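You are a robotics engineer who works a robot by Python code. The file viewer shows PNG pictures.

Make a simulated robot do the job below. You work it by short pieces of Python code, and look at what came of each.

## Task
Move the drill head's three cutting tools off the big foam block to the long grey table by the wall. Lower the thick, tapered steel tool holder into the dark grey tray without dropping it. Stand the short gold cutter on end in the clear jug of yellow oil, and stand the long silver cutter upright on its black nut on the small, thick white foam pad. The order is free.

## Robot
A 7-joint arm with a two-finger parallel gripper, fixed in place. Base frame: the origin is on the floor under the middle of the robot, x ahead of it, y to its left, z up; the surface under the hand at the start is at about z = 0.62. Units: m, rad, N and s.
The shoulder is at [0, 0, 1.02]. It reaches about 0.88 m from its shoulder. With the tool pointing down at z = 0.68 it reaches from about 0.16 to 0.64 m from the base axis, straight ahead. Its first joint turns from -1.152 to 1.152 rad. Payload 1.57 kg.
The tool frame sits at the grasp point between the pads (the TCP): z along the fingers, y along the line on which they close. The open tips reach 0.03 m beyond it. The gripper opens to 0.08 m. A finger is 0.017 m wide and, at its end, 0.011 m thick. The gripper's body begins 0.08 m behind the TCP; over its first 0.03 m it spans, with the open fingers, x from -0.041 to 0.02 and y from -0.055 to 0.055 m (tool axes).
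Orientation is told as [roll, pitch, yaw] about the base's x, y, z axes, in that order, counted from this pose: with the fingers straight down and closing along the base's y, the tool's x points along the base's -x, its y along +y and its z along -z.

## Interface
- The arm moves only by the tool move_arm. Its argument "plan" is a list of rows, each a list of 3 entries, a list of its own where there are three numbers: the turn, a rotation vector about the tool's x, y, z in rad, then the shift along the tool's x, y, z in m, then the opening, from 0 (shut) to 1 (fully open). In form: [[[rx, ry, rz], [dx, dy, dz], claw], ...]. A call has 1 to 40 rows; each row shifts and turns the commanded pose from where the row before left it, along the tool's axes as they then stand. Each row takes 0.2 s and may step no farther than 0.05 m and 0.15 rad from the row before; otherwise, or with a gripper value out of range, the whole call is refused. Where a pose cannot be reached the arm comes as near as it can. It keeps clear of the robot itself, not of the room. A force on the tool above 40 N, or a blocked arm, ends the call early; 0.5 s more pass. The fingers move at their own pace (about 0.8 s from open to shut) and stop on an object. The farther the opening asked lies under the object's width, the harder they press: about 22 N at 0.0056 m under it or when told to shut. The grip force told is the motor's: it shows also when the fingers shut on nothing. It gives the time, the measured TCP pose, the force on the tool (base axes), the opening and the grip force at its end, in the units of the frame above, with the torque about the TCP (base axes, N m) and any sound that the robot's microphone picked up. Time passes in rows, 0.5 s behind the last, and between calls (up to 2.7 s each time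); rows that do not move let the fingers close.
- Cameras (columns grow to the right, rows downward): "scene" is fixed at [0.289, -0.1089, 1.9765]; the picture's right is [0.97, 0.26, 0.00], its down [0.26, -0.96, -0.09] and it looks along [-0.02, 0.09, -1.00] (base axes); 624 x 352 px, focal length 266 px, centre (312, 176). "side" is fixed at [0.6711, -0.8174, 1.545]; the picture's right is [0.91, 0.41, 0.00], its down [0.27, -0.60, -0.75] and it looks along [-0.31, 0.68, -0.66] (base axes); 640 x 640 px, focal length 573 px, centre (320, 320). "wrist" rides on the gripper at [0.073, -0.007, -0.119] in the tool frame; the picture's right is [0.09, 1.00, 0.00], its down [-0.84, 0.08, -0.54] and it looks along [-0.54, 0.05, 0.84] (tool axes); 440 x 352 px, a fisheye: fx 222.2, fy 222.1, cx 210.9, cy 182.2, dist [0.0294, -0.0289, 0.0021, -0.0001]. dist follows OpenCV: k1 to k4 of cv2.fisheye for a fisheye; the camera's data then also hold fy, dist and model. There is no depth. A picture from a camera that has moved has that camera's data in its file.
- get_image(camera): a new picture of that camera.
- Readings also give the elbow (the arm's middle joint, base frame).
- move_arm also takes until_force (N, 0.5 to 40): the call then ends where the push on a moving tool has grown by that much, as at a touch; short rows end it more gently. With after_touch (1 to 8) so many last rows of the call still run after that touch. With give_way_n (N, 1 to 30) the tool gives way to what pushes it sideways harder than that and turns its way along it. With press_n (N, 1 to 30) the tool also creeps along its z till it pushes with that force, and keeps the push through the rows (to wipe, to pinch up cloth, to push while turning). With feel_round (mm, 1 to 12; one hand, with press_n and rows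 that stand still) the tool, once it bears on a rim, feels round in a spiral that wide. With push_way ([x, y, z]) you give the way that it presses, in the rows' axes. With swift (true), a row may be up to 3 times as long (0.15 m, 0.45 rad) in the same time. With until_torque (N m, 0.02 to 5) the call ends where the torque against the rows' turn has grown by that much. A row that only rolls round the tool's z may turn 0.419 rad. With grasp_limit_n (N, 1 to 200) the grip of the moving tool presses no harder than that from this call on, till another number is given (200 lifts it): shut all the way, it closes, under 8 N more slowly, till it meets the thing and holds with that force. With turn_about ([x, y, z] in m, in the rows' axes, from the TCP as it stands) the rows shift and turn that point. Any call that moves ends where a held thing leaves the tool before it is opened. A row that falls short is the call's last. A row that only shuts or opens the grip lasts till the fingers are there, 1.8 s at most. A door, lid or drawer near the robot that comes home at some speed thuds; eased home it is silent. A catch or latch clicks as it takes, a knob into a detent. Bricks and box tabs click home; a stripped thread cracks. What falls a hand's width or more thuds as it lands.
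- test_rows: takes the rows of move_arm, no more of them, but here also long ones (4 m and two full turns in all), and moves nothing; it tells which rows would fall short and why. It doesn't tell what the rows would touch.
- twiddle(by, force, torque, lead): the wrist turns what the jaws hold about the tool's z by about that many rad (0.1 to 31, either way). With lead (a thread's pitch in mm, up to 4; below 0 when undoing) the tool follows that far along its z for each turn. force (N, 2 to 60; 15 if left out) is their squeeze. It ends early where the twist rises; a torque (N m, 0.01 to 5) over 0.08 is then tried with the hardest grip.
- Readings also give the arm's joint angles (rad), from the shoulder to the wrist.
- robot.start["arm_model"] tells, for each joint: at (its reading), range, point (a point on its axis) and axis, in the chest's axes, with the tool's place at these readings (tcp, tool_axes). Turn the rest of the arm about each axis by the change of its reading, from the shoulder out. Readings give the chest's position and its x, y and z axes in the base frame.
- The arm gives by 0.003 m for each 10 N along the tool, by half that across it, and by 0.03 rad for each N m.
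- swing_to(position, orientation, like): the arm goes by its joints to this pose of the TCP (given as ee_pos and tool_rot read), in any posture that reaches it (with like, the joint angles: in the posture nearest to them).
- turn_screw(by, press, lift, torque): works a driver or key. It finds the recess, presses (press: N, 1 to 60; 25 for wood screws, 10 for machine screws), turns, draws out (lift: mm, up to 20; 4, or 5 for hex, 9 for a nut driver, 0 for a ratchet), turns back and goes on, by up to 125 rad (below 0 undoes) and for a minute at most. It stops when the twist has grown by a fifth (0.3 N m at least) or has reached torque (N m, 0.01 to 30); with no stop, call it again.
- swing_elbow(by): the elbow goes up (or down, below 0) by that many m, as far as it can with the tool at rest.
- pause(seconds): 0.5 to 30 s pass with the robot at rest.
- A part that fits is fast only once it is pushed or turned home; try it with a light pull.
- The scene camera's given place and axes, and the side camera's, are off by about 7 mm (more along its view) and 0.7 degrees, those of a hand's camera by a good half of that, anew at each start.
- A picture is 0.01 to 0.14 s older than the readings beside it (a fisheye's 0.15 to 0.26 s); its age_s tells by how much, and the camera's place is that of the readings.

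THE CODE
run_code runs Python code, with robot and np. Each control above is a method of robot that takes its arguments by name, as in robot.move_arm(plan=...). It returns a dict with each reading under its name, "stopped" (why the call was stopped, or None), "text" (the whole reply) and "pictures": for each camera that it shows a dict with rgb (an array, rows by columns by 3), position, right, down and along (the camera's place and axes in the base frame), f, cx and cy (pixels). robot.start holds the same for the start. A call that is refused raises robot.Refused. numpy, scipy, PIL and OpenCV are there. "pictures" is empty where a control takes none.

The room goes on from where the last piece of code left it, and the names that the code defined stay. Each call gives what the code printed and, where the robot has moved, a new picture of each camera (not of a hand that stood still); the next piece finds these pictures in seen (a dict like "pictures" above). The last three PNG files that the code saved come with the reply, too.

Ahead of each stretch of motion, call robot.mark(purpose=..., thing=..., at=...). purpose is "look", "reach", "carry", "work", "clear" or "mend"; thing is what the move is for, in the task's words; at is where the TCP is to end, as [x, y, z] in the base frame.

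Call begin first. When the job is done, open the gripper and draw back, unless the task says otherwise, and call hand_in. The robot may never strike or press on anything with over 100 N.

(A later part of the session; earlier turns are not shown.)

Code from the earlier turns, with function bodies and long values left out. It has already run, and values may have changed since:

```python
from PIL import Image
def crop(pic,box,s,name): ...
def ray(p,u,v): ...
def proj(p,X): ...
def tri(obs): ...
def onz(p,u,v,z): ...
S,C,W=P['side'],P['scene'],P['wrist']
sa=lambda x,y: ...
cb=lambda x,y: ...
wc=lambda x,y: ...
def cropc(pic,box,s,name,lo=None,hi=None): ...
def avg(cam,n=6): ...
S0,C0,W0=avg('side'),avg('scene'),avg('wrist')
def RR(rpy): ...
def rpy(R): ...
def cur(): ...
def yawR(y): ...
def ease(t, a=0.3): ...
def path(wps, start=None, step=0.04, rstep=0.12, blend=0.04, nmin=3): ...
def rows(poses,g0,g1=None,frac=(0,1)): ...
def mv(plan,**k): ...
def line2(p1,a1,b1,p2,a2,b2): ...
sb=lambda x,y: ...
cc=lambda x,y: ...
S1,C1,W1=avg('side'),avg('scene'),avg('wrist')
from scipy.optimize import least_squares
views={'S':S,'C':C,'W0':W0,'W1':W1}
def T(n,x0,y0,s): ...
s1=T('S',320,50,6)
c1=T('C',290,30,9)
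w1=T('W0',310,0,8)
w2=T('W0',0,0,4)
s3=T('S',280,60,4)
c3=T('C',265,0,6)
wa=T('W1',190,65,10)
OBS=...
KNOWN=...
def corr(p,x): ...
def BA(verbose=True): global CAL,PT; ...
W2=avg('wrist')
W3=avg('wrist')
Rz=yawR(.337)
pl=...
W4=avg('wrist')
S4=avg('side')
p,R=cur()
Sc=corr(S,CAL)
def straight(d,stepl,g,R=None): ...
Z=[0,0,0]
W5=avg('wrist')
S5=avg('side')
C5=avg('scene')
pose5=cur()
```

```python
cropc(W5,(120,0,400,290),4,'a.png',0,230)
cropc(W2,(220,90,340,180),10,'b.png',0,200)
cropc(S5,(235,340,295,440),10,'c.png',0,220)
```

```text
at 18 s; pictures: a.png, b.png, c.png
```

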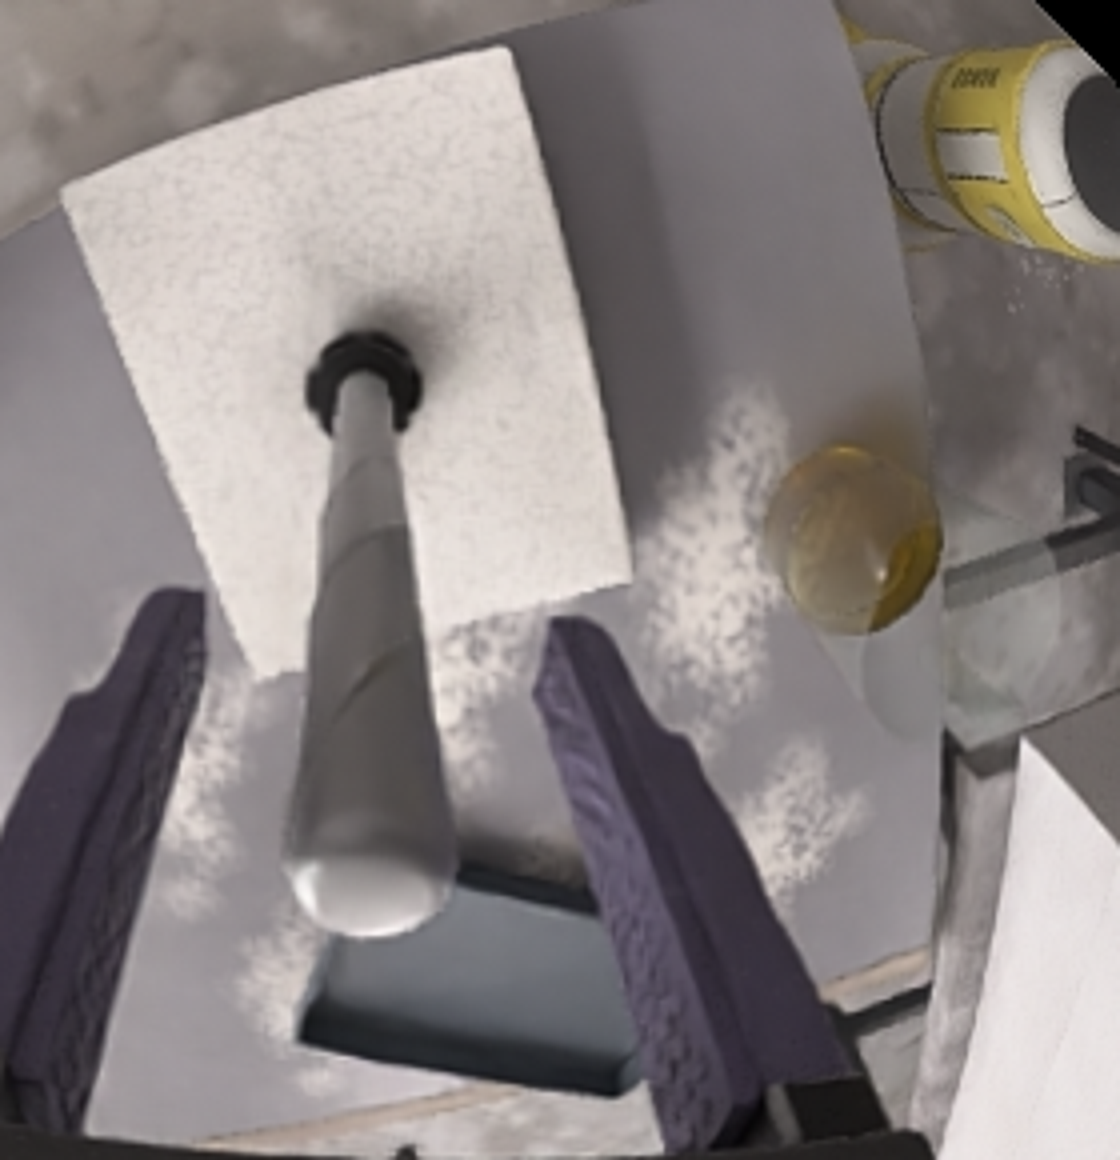

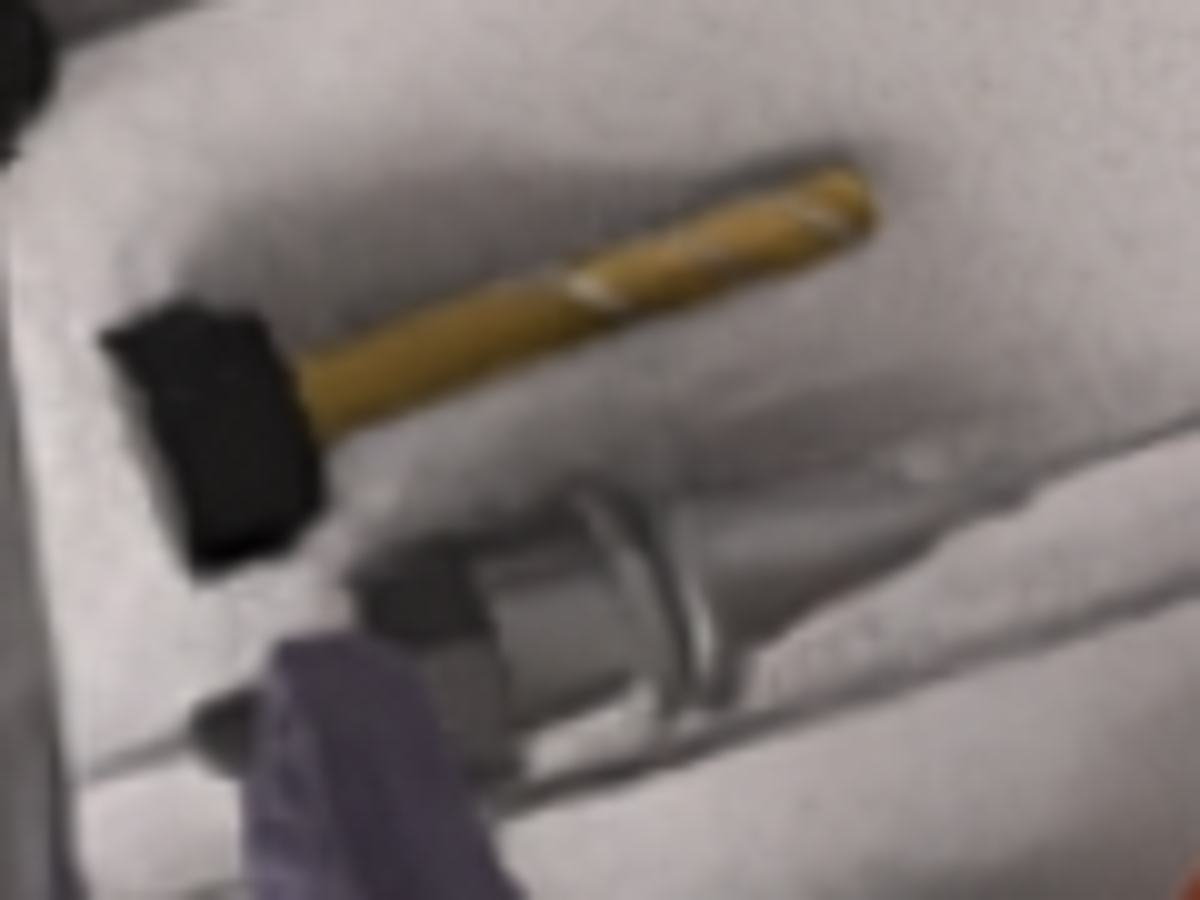

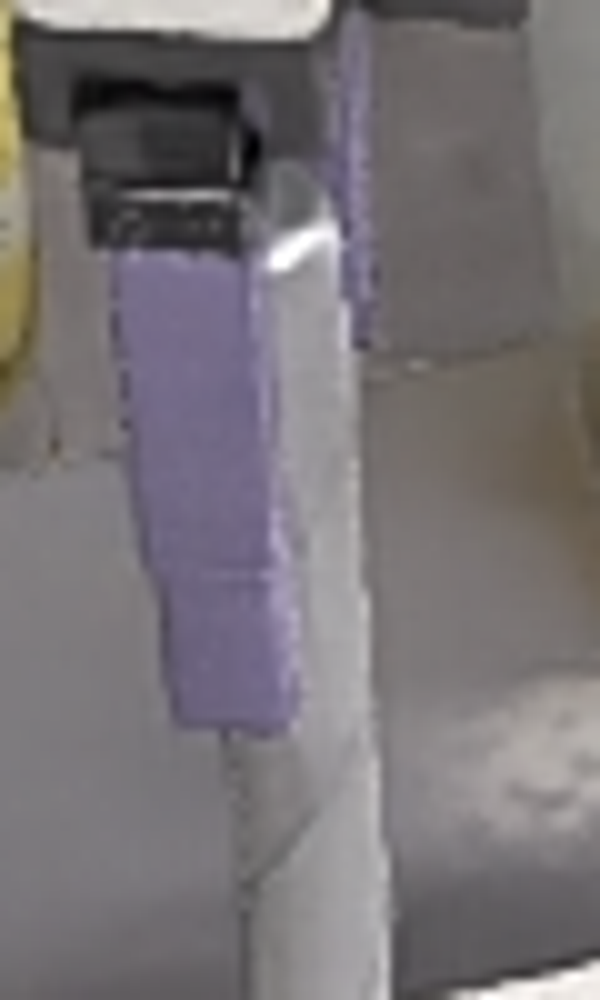

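```python
w5=T('W5',120,0,4); w22=T('W2',220,90,10); s6=T('S',345,125,10); c6=T('C',315,35,16); s7=T('S',235,340,10)
OBS['pad1'].append(w5(509,45));OBS['pad2'].append(w5(633,581));OBS['pad3'].append(w5(257,681));OBS['pad4'].append(w5(60,190))
OBS['tray3'].append(w5(296,1041,1))
OBS['bcb']=[w5(1022,737),s3(392,1060),w2(945,250),c3(472,895)]
OBS['gtip']=[wa(1015,375),w22(868,195),s6(218,405),c6(238,315)]
OBS['gface']=[s6(455,588),c6(500,712,1),w1(492,472),wa(418,587),w22(150,460)]
OBS['gneck']=[wa(532,542,1),w22(298,405,1)]
OBS['htip'].append(w22(193,735,1)); OBS['htail']=[s6(398,292,1),w1(862,443,1),wa(1145,612,1.5),w22(1025,480,1.5)]
p5,R5=pose5
KNOWN.append((s7(232,733,.7),p5+R5@[0,-.041,.03]))
BA()
Sc,Cc,W0c,W1c,W5c=[corr(p,CAL) for p in (S5,C5,W0,W1,W5)]
from PIL import ImageDraw
def overlay(pic,box,s,curves,name=None,lo=50,hi=180):
    a=pic['rgb'].astype(float)[box[1]:box[3],box[0]:box[2]]; a=np.clip((a-lo)/(hi-lo),0,1)*255
    im=Image.fromarray(a.astype(np.uint8)); im=im.resize((im.width*s,im.height*s),Image.BICUBIC); d=ImageDraw.Draw(im)
    for c in curves:
        uv=(proj(pic,np.atleast_2d(c))+.5-box[:2])*s
        for u,v in uv: d.ellipse([u-1.5,v-1.5,u+1.5,v+1.5],fill=(0,255,0))
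    if name: im.save(name)
    return im
def circ(c,r,n=48,ax=(0,0,1)):
    ax=np.array(ax,float); ax/=np.linalg.norm(ax); e1=np.cross(ax,[0.3,1,0.1]); e1/=np.linalg.norm(e1); e2=np.cross(ax,e1)
    t=np.linspace(0,2*np.pi,n,endpoint=False)[:,None]; return np.array(c)+r*(np.cos(t)*e1+np.sin(t)*e2)
def fitcirc(obs,x0):
    def f(x): return [ (np.linalg.norm(onz(p,u,v,x[2])[:2]-x[:2])-x[3]) for p,u,v in obs]
    o=least_squares(f,x0); return o.x,o.fun
A=lambda x,y:(Sc,270+x/9-.5,305+y/9-.5); B=lambda x,y:(W0c,90+x/10-.5,y/10-.5); D=lambda x,y:(W5c,290+x/10-.5,85+y/10-.5)
rim,e=fitcirc([A(160,345),A(200,255),A(320,183),A(430,160),A(530,175),A(703,400),B(400,157),B(300,185),B(622,370),B(590,510),B(350,652),B(250,635),D(457,830),D(500,960),D(600,1005)],[.33,-.07,.75,.06]); print(rim,e)
oil,e=fitcirc([A(208,660),A(430,503),A(648,660),A(420,833),A(300,795),B(325,430),B(520,240),B(400,295),B(480,602),D(660,500),D(440,738),D(590,650),D(270,570)],[.33,-.07,.66,.045]); print(oil,e)
cs=[circ(rim[:3],rim[3]),circ(oil[:3],oil[3]),circ([oil[0],oil[1],.622],.046)]
overlay(Sc,(270,305,380,420),8,cs,'a.png');overlay(W0c,(90,0,190,80),10,cs,'b.png');overlay(W5c,(295,95,400,200),9,cs,'c.png')
```

```text
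[[-0.0013 -0.0009  0.0048 -0.0007  0.0064 -0.0036]
 [ 0.0016  0.0013 -0.0165 -0.0049  0.0029  0.0029]
 [ 0.0005 -0.004   0.0044  0.0024 -0.0065  0.0054]]
stop [0.2592 0.3765 1.1413] [0.1, 0.2, 0.2]
sbase [0.2597 0.3741 0.8558] [0.4, 0.5, 0.7, 0.4]
gface [0.3034 0.441  0.8548] [0.4, 0.4, 0.3, 1.2, 0.7]
gtip [0.2018 0.5443 0.8357] [1.0, 0.9, 0.1, 0.2]
htip [0.3515 0.4763 0.8549] [0.7, 0.6, 0.1, 0.4, 1.8]
hface [0.3282 0.5029 0.8515] [0.0, 0.5, 0.4, 0.3]
htail [0.2329 0.5967 0.8523] [0.1, 0.4, 0.5, 0.8]
bc1 [0.3849 0.1815 0.8743] [0.3, 0.4, 0.6]
bc2 [-0.0663  0.6299  0.875 ] [0.3, 0.5, 0.4]
pad1 [ 0.215  -0.3657  0.6808] [0.3, 0.2, 0.5, 0.6]
pad2 [ 0.4086 -0.1971  0.6792] [0.5, 0.9, 0.3, 0.8, 0.7]
pad2b [ 0.4089 -0.2012  0.619 ] [0.3, 0.4]
pad3 [ 0.5394 -0.3449  0.6826] [0.2, 0.3, 0.1, 0.1, 0.2]
pad4 [ 0.3459 -0.514   0.6848] [0.6, 0.5, 0.5, 0.2]
tray1 [0.6225 0.0705 0.6454] [0.3, 0.7, 0.5, 2.1]
tray2 [0.8184 0.0875 0.6538] [0.4, 0.3, 0.5, 0.7]
tray3 [ 0.8467 -0.2055  0.6531] [0.2, 0.5, 0.6, 0.6]
tray4 [ 0.6531 -0.2259  0.6496] [0.3, 1.2, 0.6, 0.6]
tab1 [ 0.0684 -0.2377  0.621 ] [0.1, 0.4]
tab2 [0.5848 0.2739 0.6201] [0.0, 0.0]
bolt1 [0.178  0.0373 0.055 ] [0.3, 0.3, 0.1]
bolt2 [0.0509 0.1714 0.0673] [0.0, 0.0]
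bolt3 [ 0.1269 -0.1362  0.0604] [0.1, 0.1]
bcb [0.3818 0.1837 0.6214] [0.1, 0.6, 0.3, 0.6]
gneck [0.2907 0.4686 0.8246] [0.2, 0.2]
[array([-0.9, -0.4]), array([-0. , -0.6]), array([0.8, 0.5]), array([ 0.1, -0.5]), array([0.4, 0.9])]
[ 0.3368 -0.074   0.7675  0.0582] [ 0.0003 -0.0003 -0.0009  0.0014  0.0009  0.003   0.0003 -0.0005 -0.0007
 -0.0002 -0.0001  0.0022 -0.0007 -0.0012 -0.0035]
[ 0.3369 -0.0745  0.6655  0.0502] [ 0.0004  0.0018  0.0006  0.0007 -0.0012  0.0013  0.0001 -0.0019  0.0007
  0.0012 -0.001  -0.0026 -0.0001]
at 18 s; pictures: a.png, b.png, c.png
```

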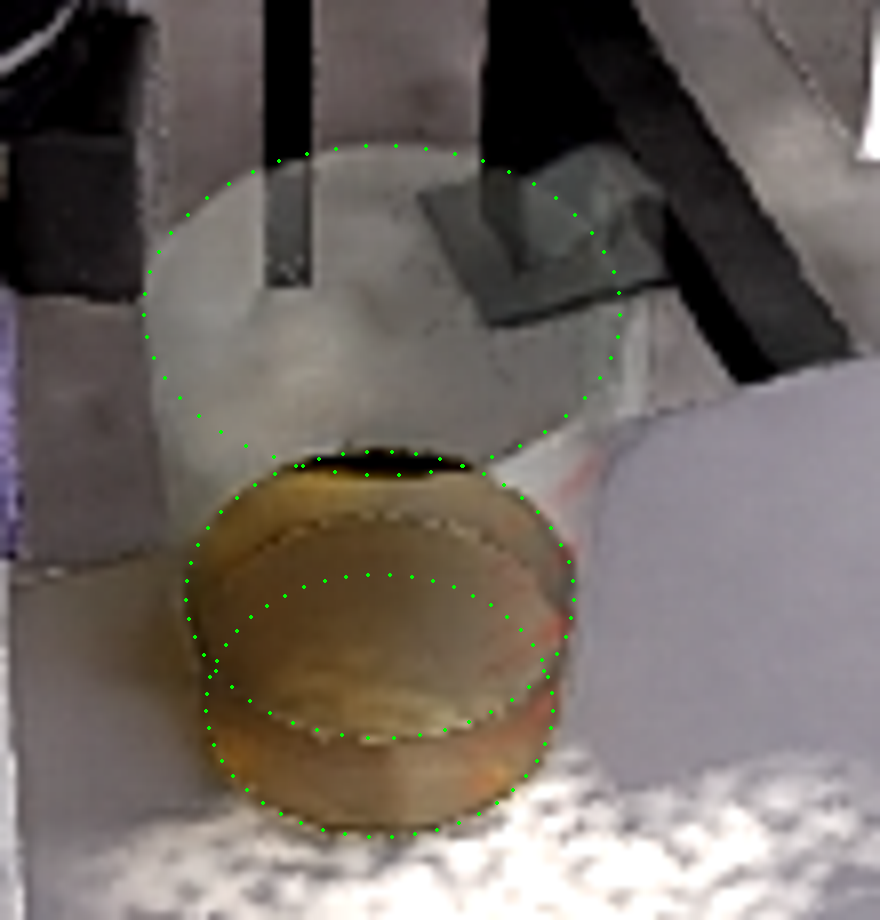

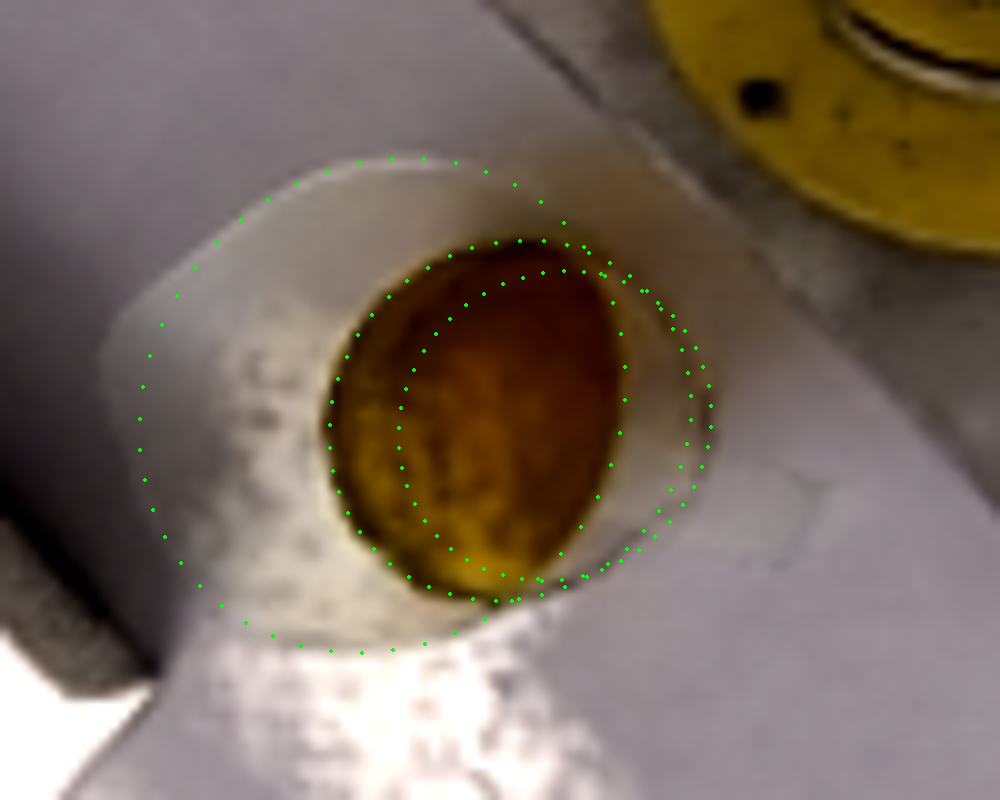

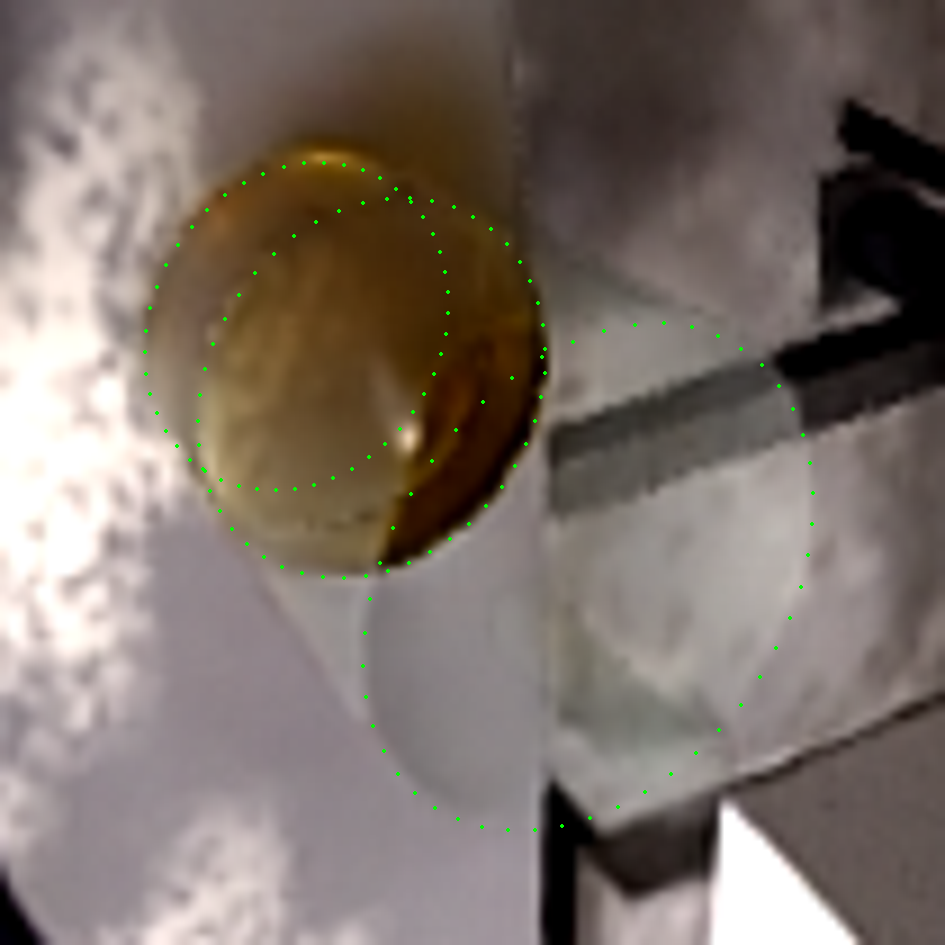

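```python
ez=np.array([0,0,1.])
def tiltR(az,tilt):
    t=np.array([np.cos(np.radians(az)),np.sin(np.radians(az)),0]); a=np.radians(tilt)
    z=np.sin(a)*t-np.cos(a)*ez; x=np.cos(a)*t+np.sin(a)*ez
    return np.stack([x,np.cross(z,x),z],1)
th=PT['htail']-PT['htip']; azh=np.degrees(np.arctan2(th[1],th[0])); th/=np.linalg.norm(th); print(azh)
Gh=PT['hface']+0.038*th; print(Gh)
def test(wps):
    print(robot.test_rows(plan=rows([cur()]+[(np.array(p,float),R) for p,R in wps],0.75))['text'])
for tilt,azp in((25,30),(28,35),(32,40),(35,45)):
    Rg=tiltR(azh,tilt); Rp=tiltR(azp,tilt); g=Gh-0.017*Rg[:,2]; q=np.array([0.724,-0.05,0.65])-0.017*Rp[:,2]
    print(tilt,azp,np.linalg.norm(q-0.221*Rp[:,2]-[0,0,1.02]))
    test([(p5+[0,0,.1],R5),((0.45,0.1,1.05),tiltR(165,15)),(g-0.09*Rg[:,2],Rg),(g,Rg),(g+[0,0,.1],Rg),((0.55,0.15,0.96),tiltR(80,tilt)),(q+[0,0,.1],Rp),(q,Rp),(q-[0,0,.01],Rp)])
```

```text
134.5527308958563
[0.3016 0.5299 0.8509]
25 30 0.6629468177392733
every row is in reach
28 35 0.6622631775270301
every row is in reach
32 40 0.6626246313160064
every row is in reach
35 45 0.6677059323980401
would fall short: row 8, 9 (row 8: the arm is stretched; short by 0.011 m and 0.0 rad; no clear posture reaches the last pose from here; it does with the tool turned by [0.052, -0.471, -0.209] rad about the base axes)
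at 18 s; pictures: scene, wrist, side
```

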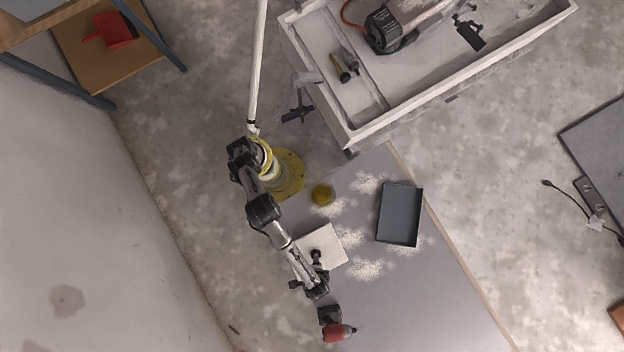

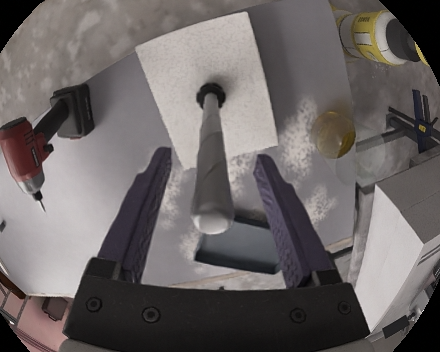

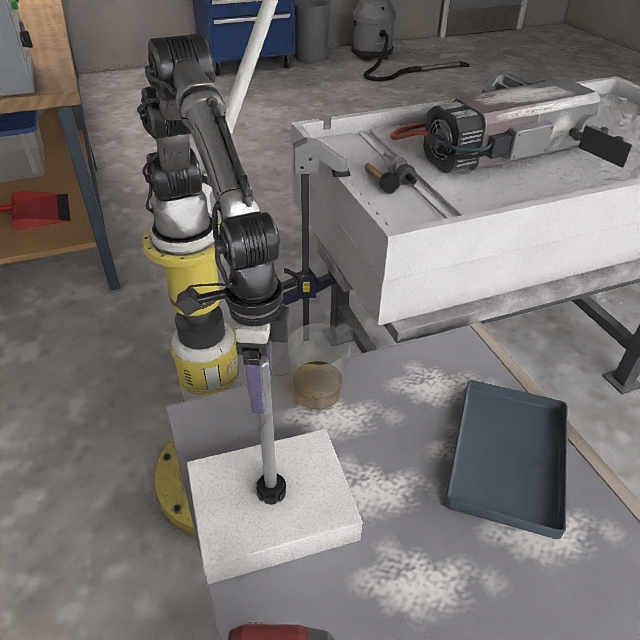

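```python
Rg=tiltR(azh,32); g=Gh-0.017*Rg[:,2]; pre=g-0.075*Rg[:,2]
poses=path([(p5+[0,0,.125],R5),((0.45,0.0,1.07),tiltR(175,10)),((0.42,0.33,1.02),tiltR(142,28)),(pre,Rg)],step=0.045,blend=0.035)
pl=rows(poses,0.75,0.85,(0,0.2))
for q,Q in poses[:12]: print(q,rpy(Q))
t=robot.test_rows(plan=pl)['text']; print(len(pl),t)
if 'every row' in t:
    robot.mark(purpose='reach',thing='thick tapered steel tool holder',at=g.tolist())
    r=mv(pl)
    W6=avg('wrist'); S6=avg('side'); pose6=cur(); views['W6']=W6
    cropc(W6,(110,70,350,270),5,'a.png',0,220)
```

```text
[ 0.3788 -0.3544  0.9639] [ 0.003 -0.003  0.341]
[ 0.3788 -0.3544  0.9652] [ 0.003 -0.003  0.341]
[ 0.3788 -0.3544  0.9699] [ 0.003 -0.003  0.341]
[ 0.3788 -0.3544  0.9788] [ 0.003 -0.003  0.341]
[ 0.3788 -0.3544  0.9929] [ 0.003 -0.003  0.341]
[ 0.3788 -0.3544  1.0126] [ 0.003 -0.003  0.341]
[ 0.3788 -0.3544  1.038 ] [ 0.003 -0.003  0.341]
[ 0.3791 -0.3527  1.0672] [ 0.0032 -0.0022  0.339 ]
[ 0.3825 -0.336   1.0853] [0.0047 0.0061 0.3189]
[ 0.3899 -0.2992  1.086 ] [0.0076 0.0245 0.2745]
[ 0.3984 -0.2566  1.0837] [0.0098 0.0459 0.2233]
[ 0.4072 -0.213   1.0814] [0.011  0.0678 0.1709]
33 every row is in reach
t: 24.7
ee_pos: [0.3347, 0.4947, 0.9249]
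tool_rot: [-0.005, 0.553, -0.79]
wrist_force: [-0.2, -0.6, -0.8]
ft_torque: [-0.01, 0.03, 0.03]
grip_width: 0.067
gripper_force: 0.1
joint angles: [-0.782, 0.846, 0.194, 0.976, 0.6, 1.201, 1.326]
elbow: [0.2212, 0.2199, 1.2117]
joints allow a turn about the tool's z of: [1.571, -4.363]
chest position: [0.0015, 0.0006, 1.02]
chest axes: [[1.0, 0.0, 0.0], [0.0, 1.0, 0.0], [0.0, 0.0, 1.0]]
at 25 s; pictures: scene, wrist, side, a.png
```

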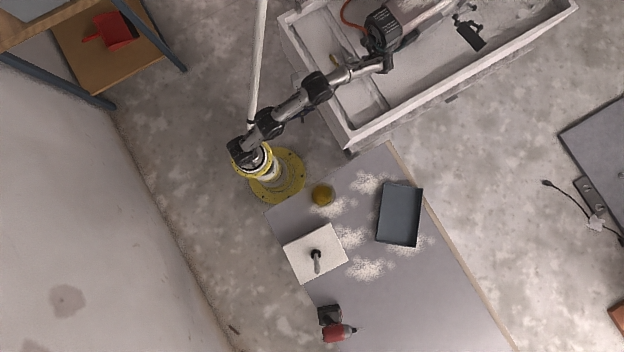

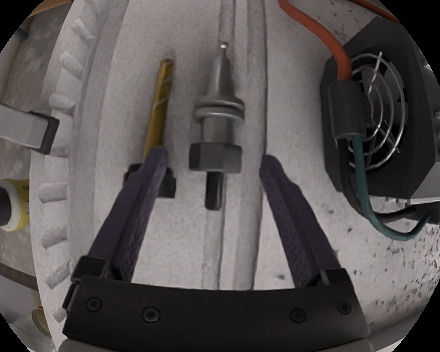

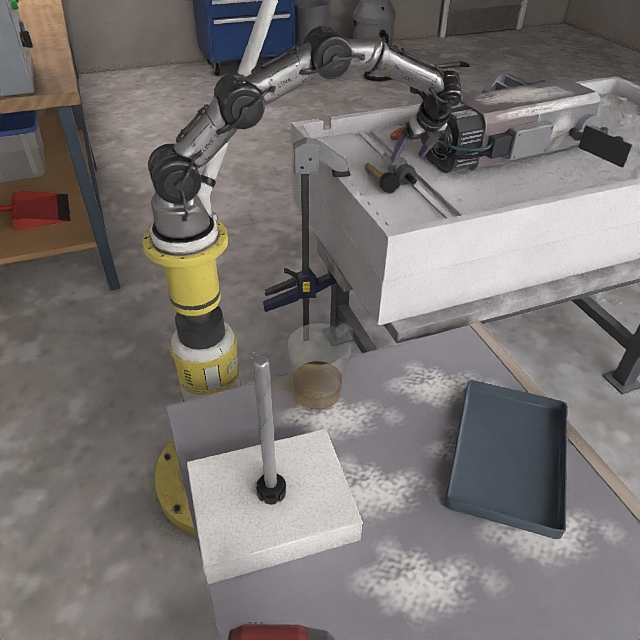

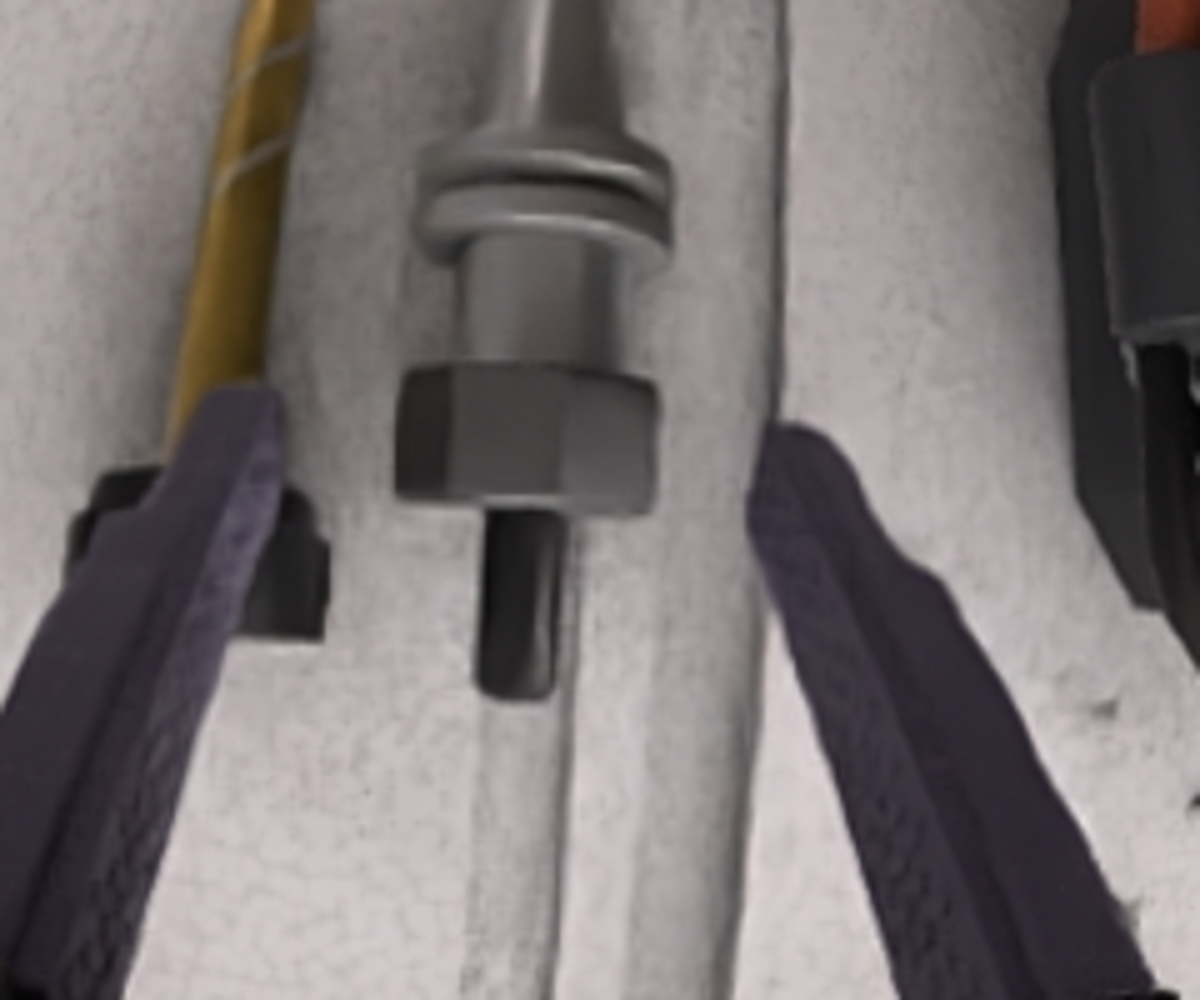

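```python
w6=T('W6',110,70,5)
OBS['htip']=[s1(566,787),c1(617,402),w1(550,677),wa(457,828),w6(512,693,1.5)]
OBS['hface'].append(w6(523,507,1)); OBS['htail'].append(('W6',224,42,1.5)); OBS['gtip'].append(('W6',168,59,1.5)); OBS.pop('gneck')
BA(False)
for k in('htip','hface','htail','gtip','gface'): print(k,PT[k])
W6c=corr(W6,CAL)
nh=np.array([th[1],-th[0],0]); F=PT['hface']
def sn(X): return np.array([(X-F)@th,(X-F)@nh])
for nm,(x,y) in dict(tip=(512,693),nutL0=(395,497),nutR0=(655,513),nutL1=(400,375),nutR1=(662,390),bodyL=(455,310),bodyR=(625,320),flL0=(420,250),flR0=(672,270),flL1=(420,165),flR1=(676,175),tapL=(490,110),tapR=(622,110),gL=(190,330),gR=(268,330),gnut=(325,642)).items():
    print(nm,sn(onz(W6c,110+x/5-.5,70+y/5-.5,0.852)))
print('tail',sn(onz(W6c,224,42,.852)))
print('tcp line',sn(pose6[0]+0.092*pose6[1][:,2]),pose6[0]+0.092*pose6[1][:,2])
cropc(W1,(145,150,215,200),14,'a.png',20,200)
cropc(W0,(295,100,365,160),14,'b.png',20,200)
cropc(S5,(415,180,475,230),16,'c.png',50,240)
```

```text
[[-0.0048 -0.0003  0.0058 -0.0003  0.011  -0.0056]
 [ 0.0019  0.0015 -0.0173 -0.0038  0.0042  0.0035]
 [ 0.     -0.0027  0.0047  0.0005 -0.0048  0.0077]]
htip [0.3542 0.4798 0.8541]
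hface [0.3304 0.5049 0.8517]
htail [0.2338 0.603  0.8505]
gtip [0.2033 0.5481 0.8345]
gface [0.3052 0.4426 0.8549]
tip [-0.0351  0.0007]
nutL0 [-0.    -0.024]
nutR0 [0.0008 0.0251]
nutL1 [ 0.023  -0.0249]
nutR1 [0.0244 0.0248]
bodyL [ 0.0363 -0.0156]
bodyR [0.0372 0.0168]
flL0 [ 0.0476 -0.0232]
flR0 [0.0481 0.0253]
flL1 [ 0.0648 -0.0248]
flR1 [0.0677 0.0251]
tapL [ 0.0775 -0.0122]
tapR [0.0803 0.0137]
gL [ 0.0292 -0.0662]
gR [ 0.03   -0.0509]
gnut [-0.0282 -0.0351]
tail [0.139  0.0003]
tcp line [ 0.0381 -0.0047] [0.3004 0.5287 0.8466]
at 25 s; pictures: a.png, b.png, c.png
```

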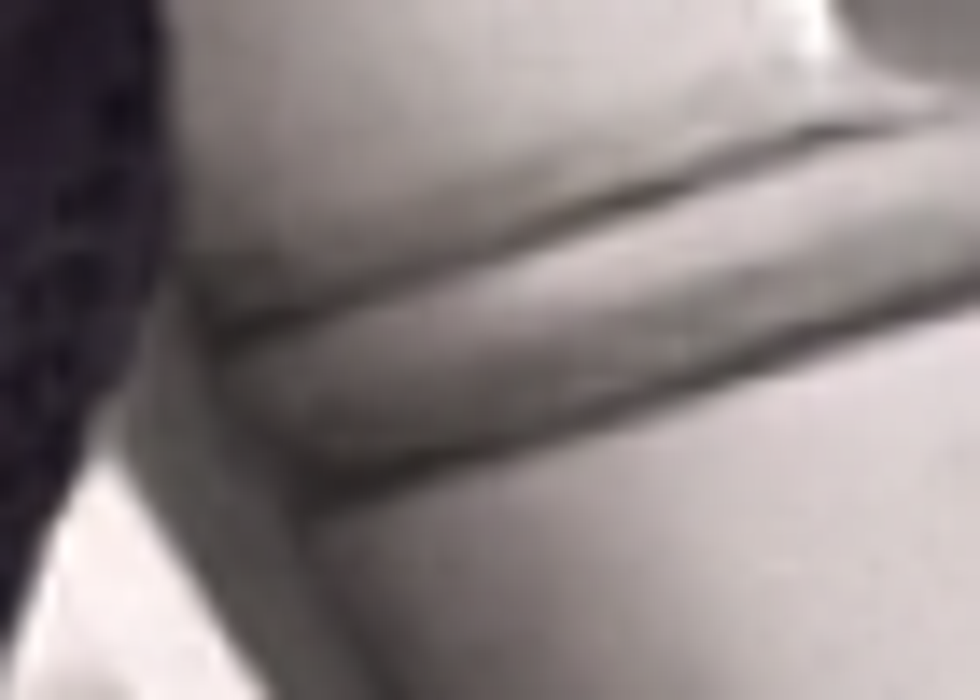

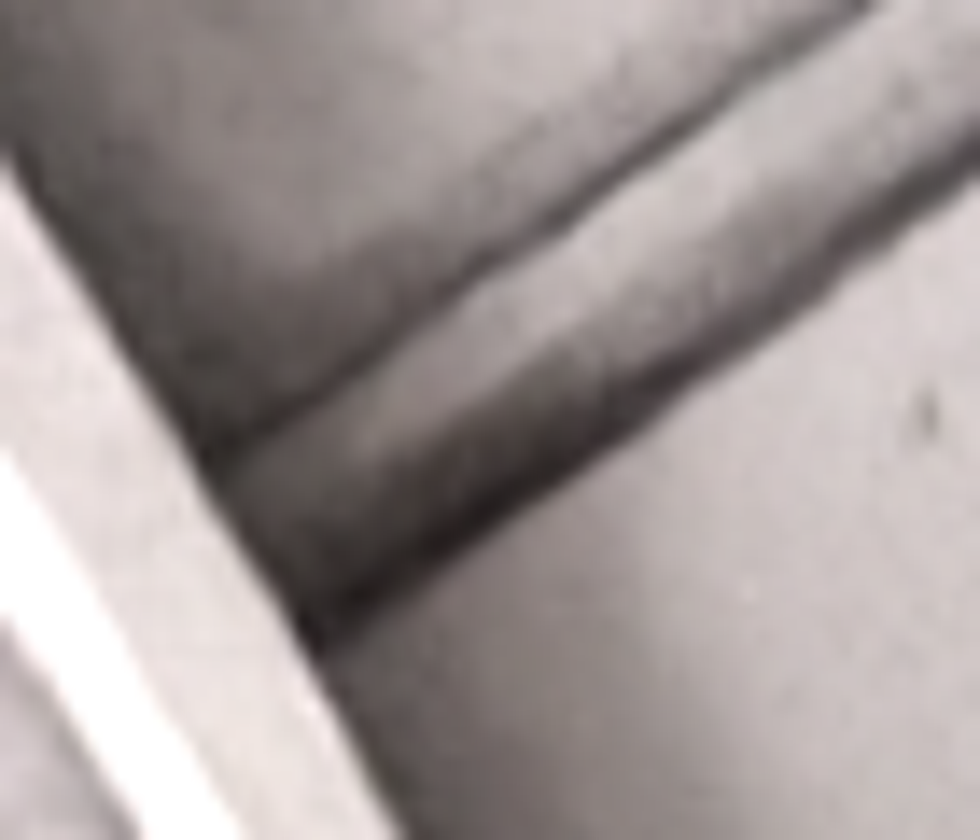

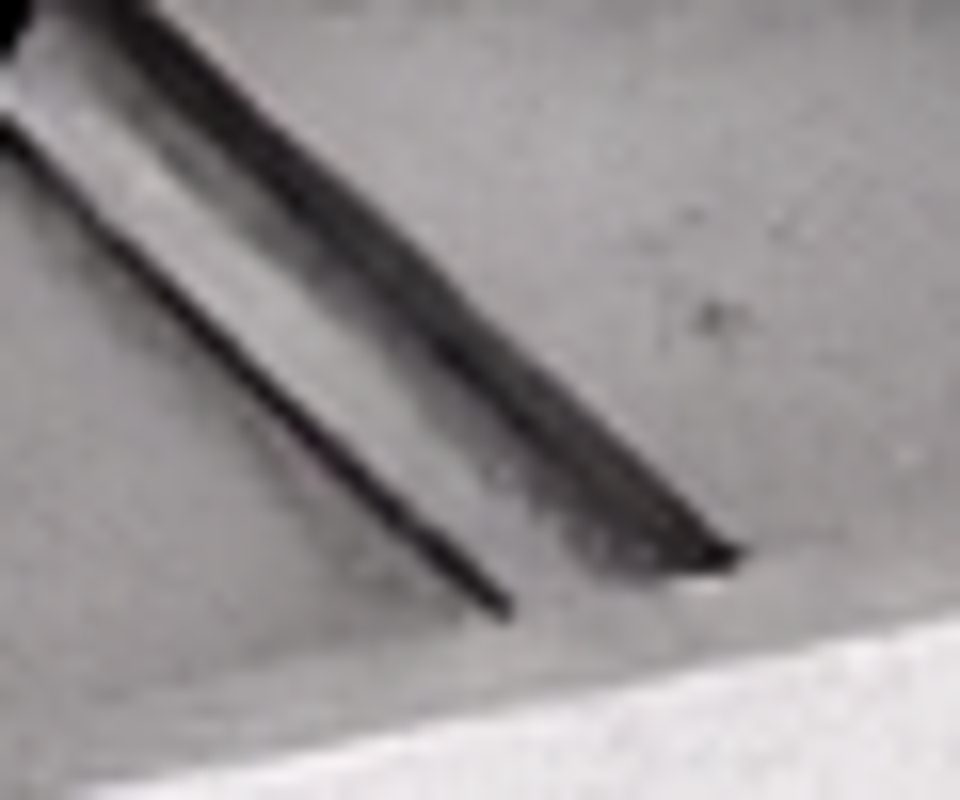

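```python
Gh=F+0.056*th+0.0003*nh; Gh[2]=0.8515
g=Gh-0.015*Rg[:,2]; print(g)
robot.mark(purpose='reach',thing='thick tapered steel tool holder',at=g.tolist())
r=mv(rows(path([(g-0.048*Rg[:,2],Rg),(g,Rg)],step=0.018,blend=0.008),0.82))
W7=avg('wrist'); S7=avg('side'); pose7=cur(); views['W7']=W7
cropc(W7,(90,40,330,280),4,'a.png',0,220); cropc(S7,(345,115,445,215),10,'b.png',0,220)
```

```text
[0.2969 0.5394 0.8642]
t: 26.4
ee_pos: [0.2959, 0.5409, 0.8622]
tool_rot: [0.001, 0.562, -0.795]
wrist_force: [0.1, 0.2, 0.0]
ft_torque: [-0.01, 0.01, 0.01]
grip_width: 0.067
gripper_force: 0.1
joint angles: [-0.878, 0.934, 0.234, 0.951, 0.651, 1.063, 1.337]
elbow: [0.2107, 0.2551, 1.1746]
joints allow a turn about the tool's z of: [1.571, -4.363]
chest position: [0.0015, 0.0006, 1.02]
chest axes: [[1.0, 0.0, 0.0], [0.0, 1.0, 0.0], [0.0, 0.0, 1.0]]
at 26 s; pictures: scene, wrist, side, a.png, b.png
```

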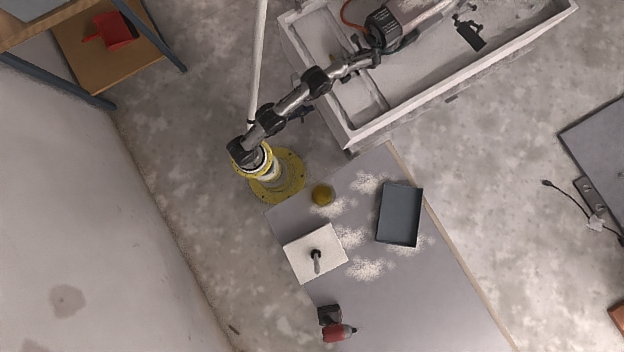

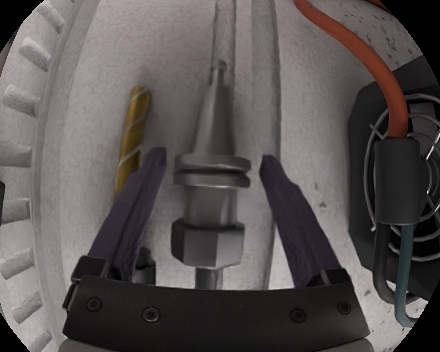

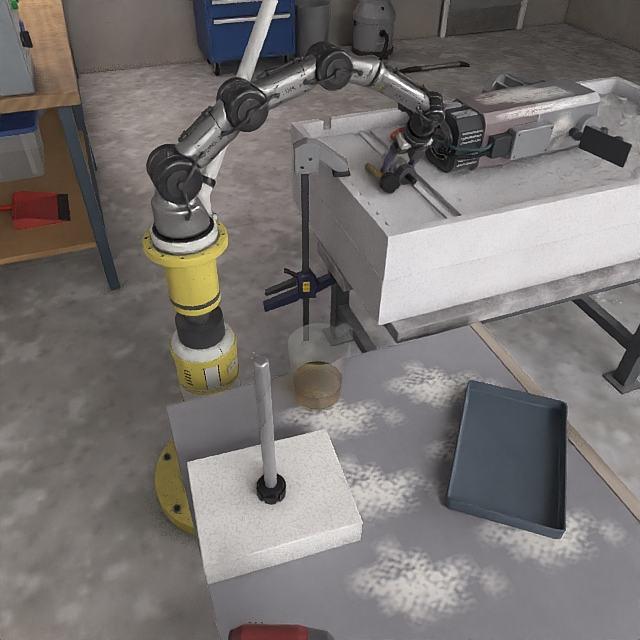

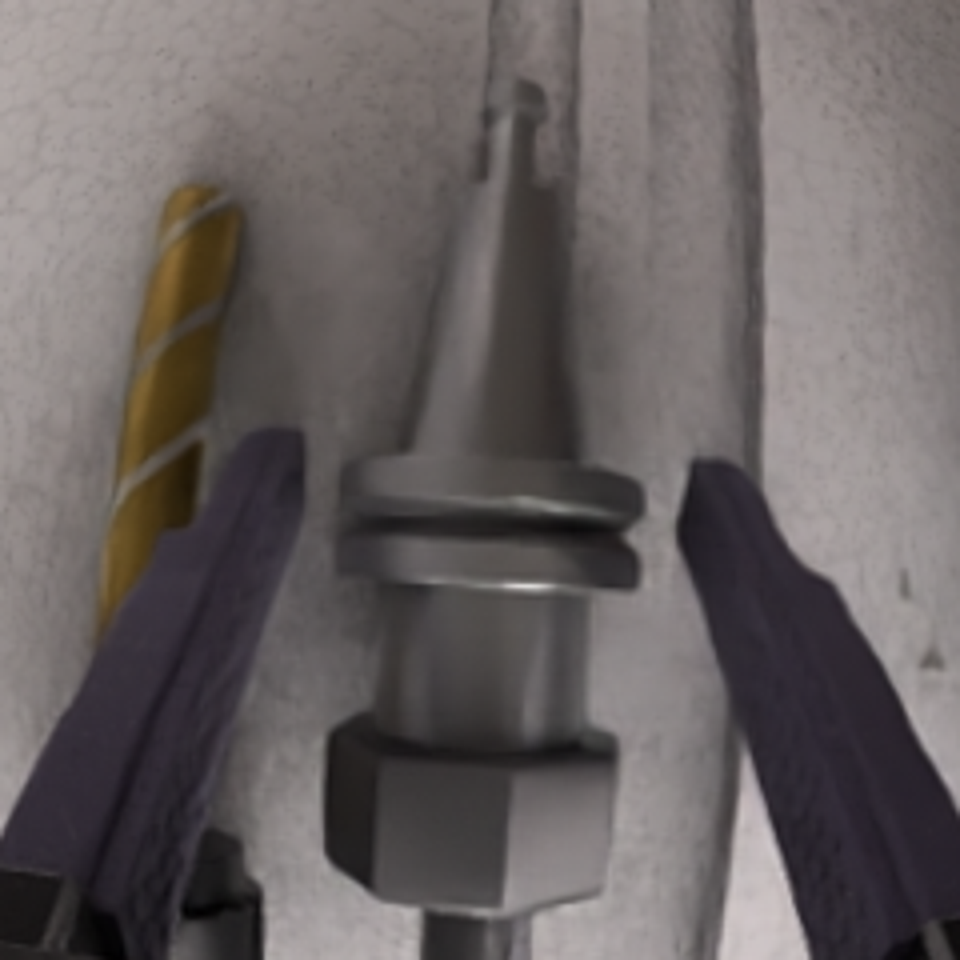

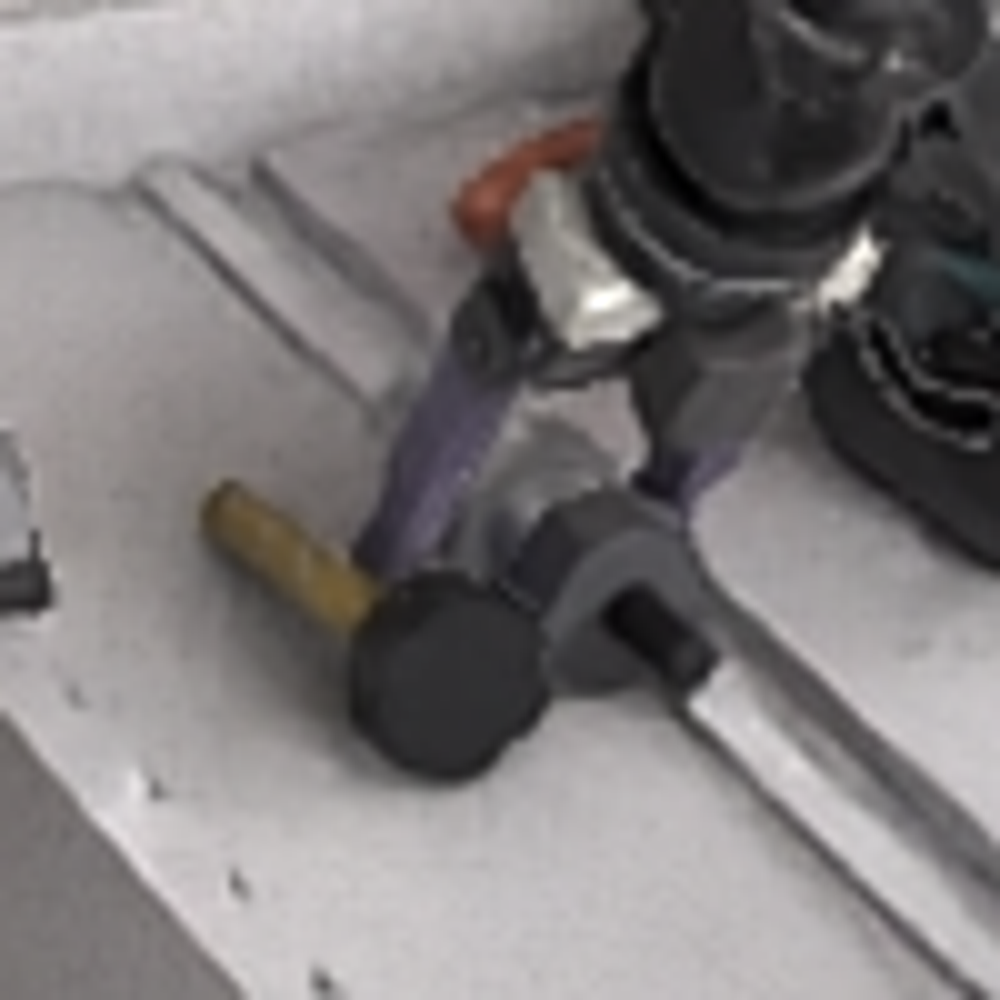

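```python
r=mv([[Z,Z,0.0]])
holder_grasp=cur()
if 0.04<r['grip_width']<0.056:
    robot.mark(purpose='carry',thing='thick tapered steel tool holder',at=[0.725,-0.015,0.66])
    p,R=cur()
    r=mv(rows(path([(p+[0,0,0.035],R)],step=0.012),0))
    W8=avg('wrist'); cropc(W8,(90,40,330,280),4,'a.png',0,220); cropc(avg('side'),(345,115,445,215),10,'b.png',0,220)
```

```text
t: 27.5
ee_pos: [0.2957, 0.5406, 0.8622]
tool_rot: [0.0, 0.562, -0.793]
wrist_force: [-0.1, -0.7, 0.2]
mean force: [-0.11, -0.21, 0.23]
ft_torque: [-0.04, -0.01, -0.01]
grip_width: 0.0494
gripper_force: 21.8
joint angles: [-0.878, 0.932, 0.236, 0.953, 0.653, 1.061, 1.333]
elbow: [0.2092, 0.2519, 1.1789]
joints allow a turn about the tool's z of: [1.571, -4.363]
chest position: [0.0015, 0.0006, 1.02]
chest axes: [[1.0, 0.0, 0.0], [0.0, 1.0, 0.0], [0.0, 0.0, 1.0]]
t: 29.1
ee_pos: [0.2945, 0.5392, 0.8987]
tool_rot: [0.0, 0.564, -0.795]
wrist_force: [0.5, 0.5, -6.0]
ft_torque: [0.03, 0.04, 0.03]
grip_width: 0.0488
gripper_force: 21.6
joint angles: [-0.878, 0.894, 0.206, 0.953, 0.632, 1.117, 1.381]
elbow: [0.2024, 0.245, 1.1934]
joints allow a turn about the tool's z of: [1.571, -4.363]
chest position: [0.0015, 0.0007, 1.02]
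chest axes: [[1.0, 0.0, 0.0], [0.0, 1.0, -0.0001], [0.0, 0.0001, 1.0]]
at 29 s; pictures: scene, wrist, side, a.png, b.png
```

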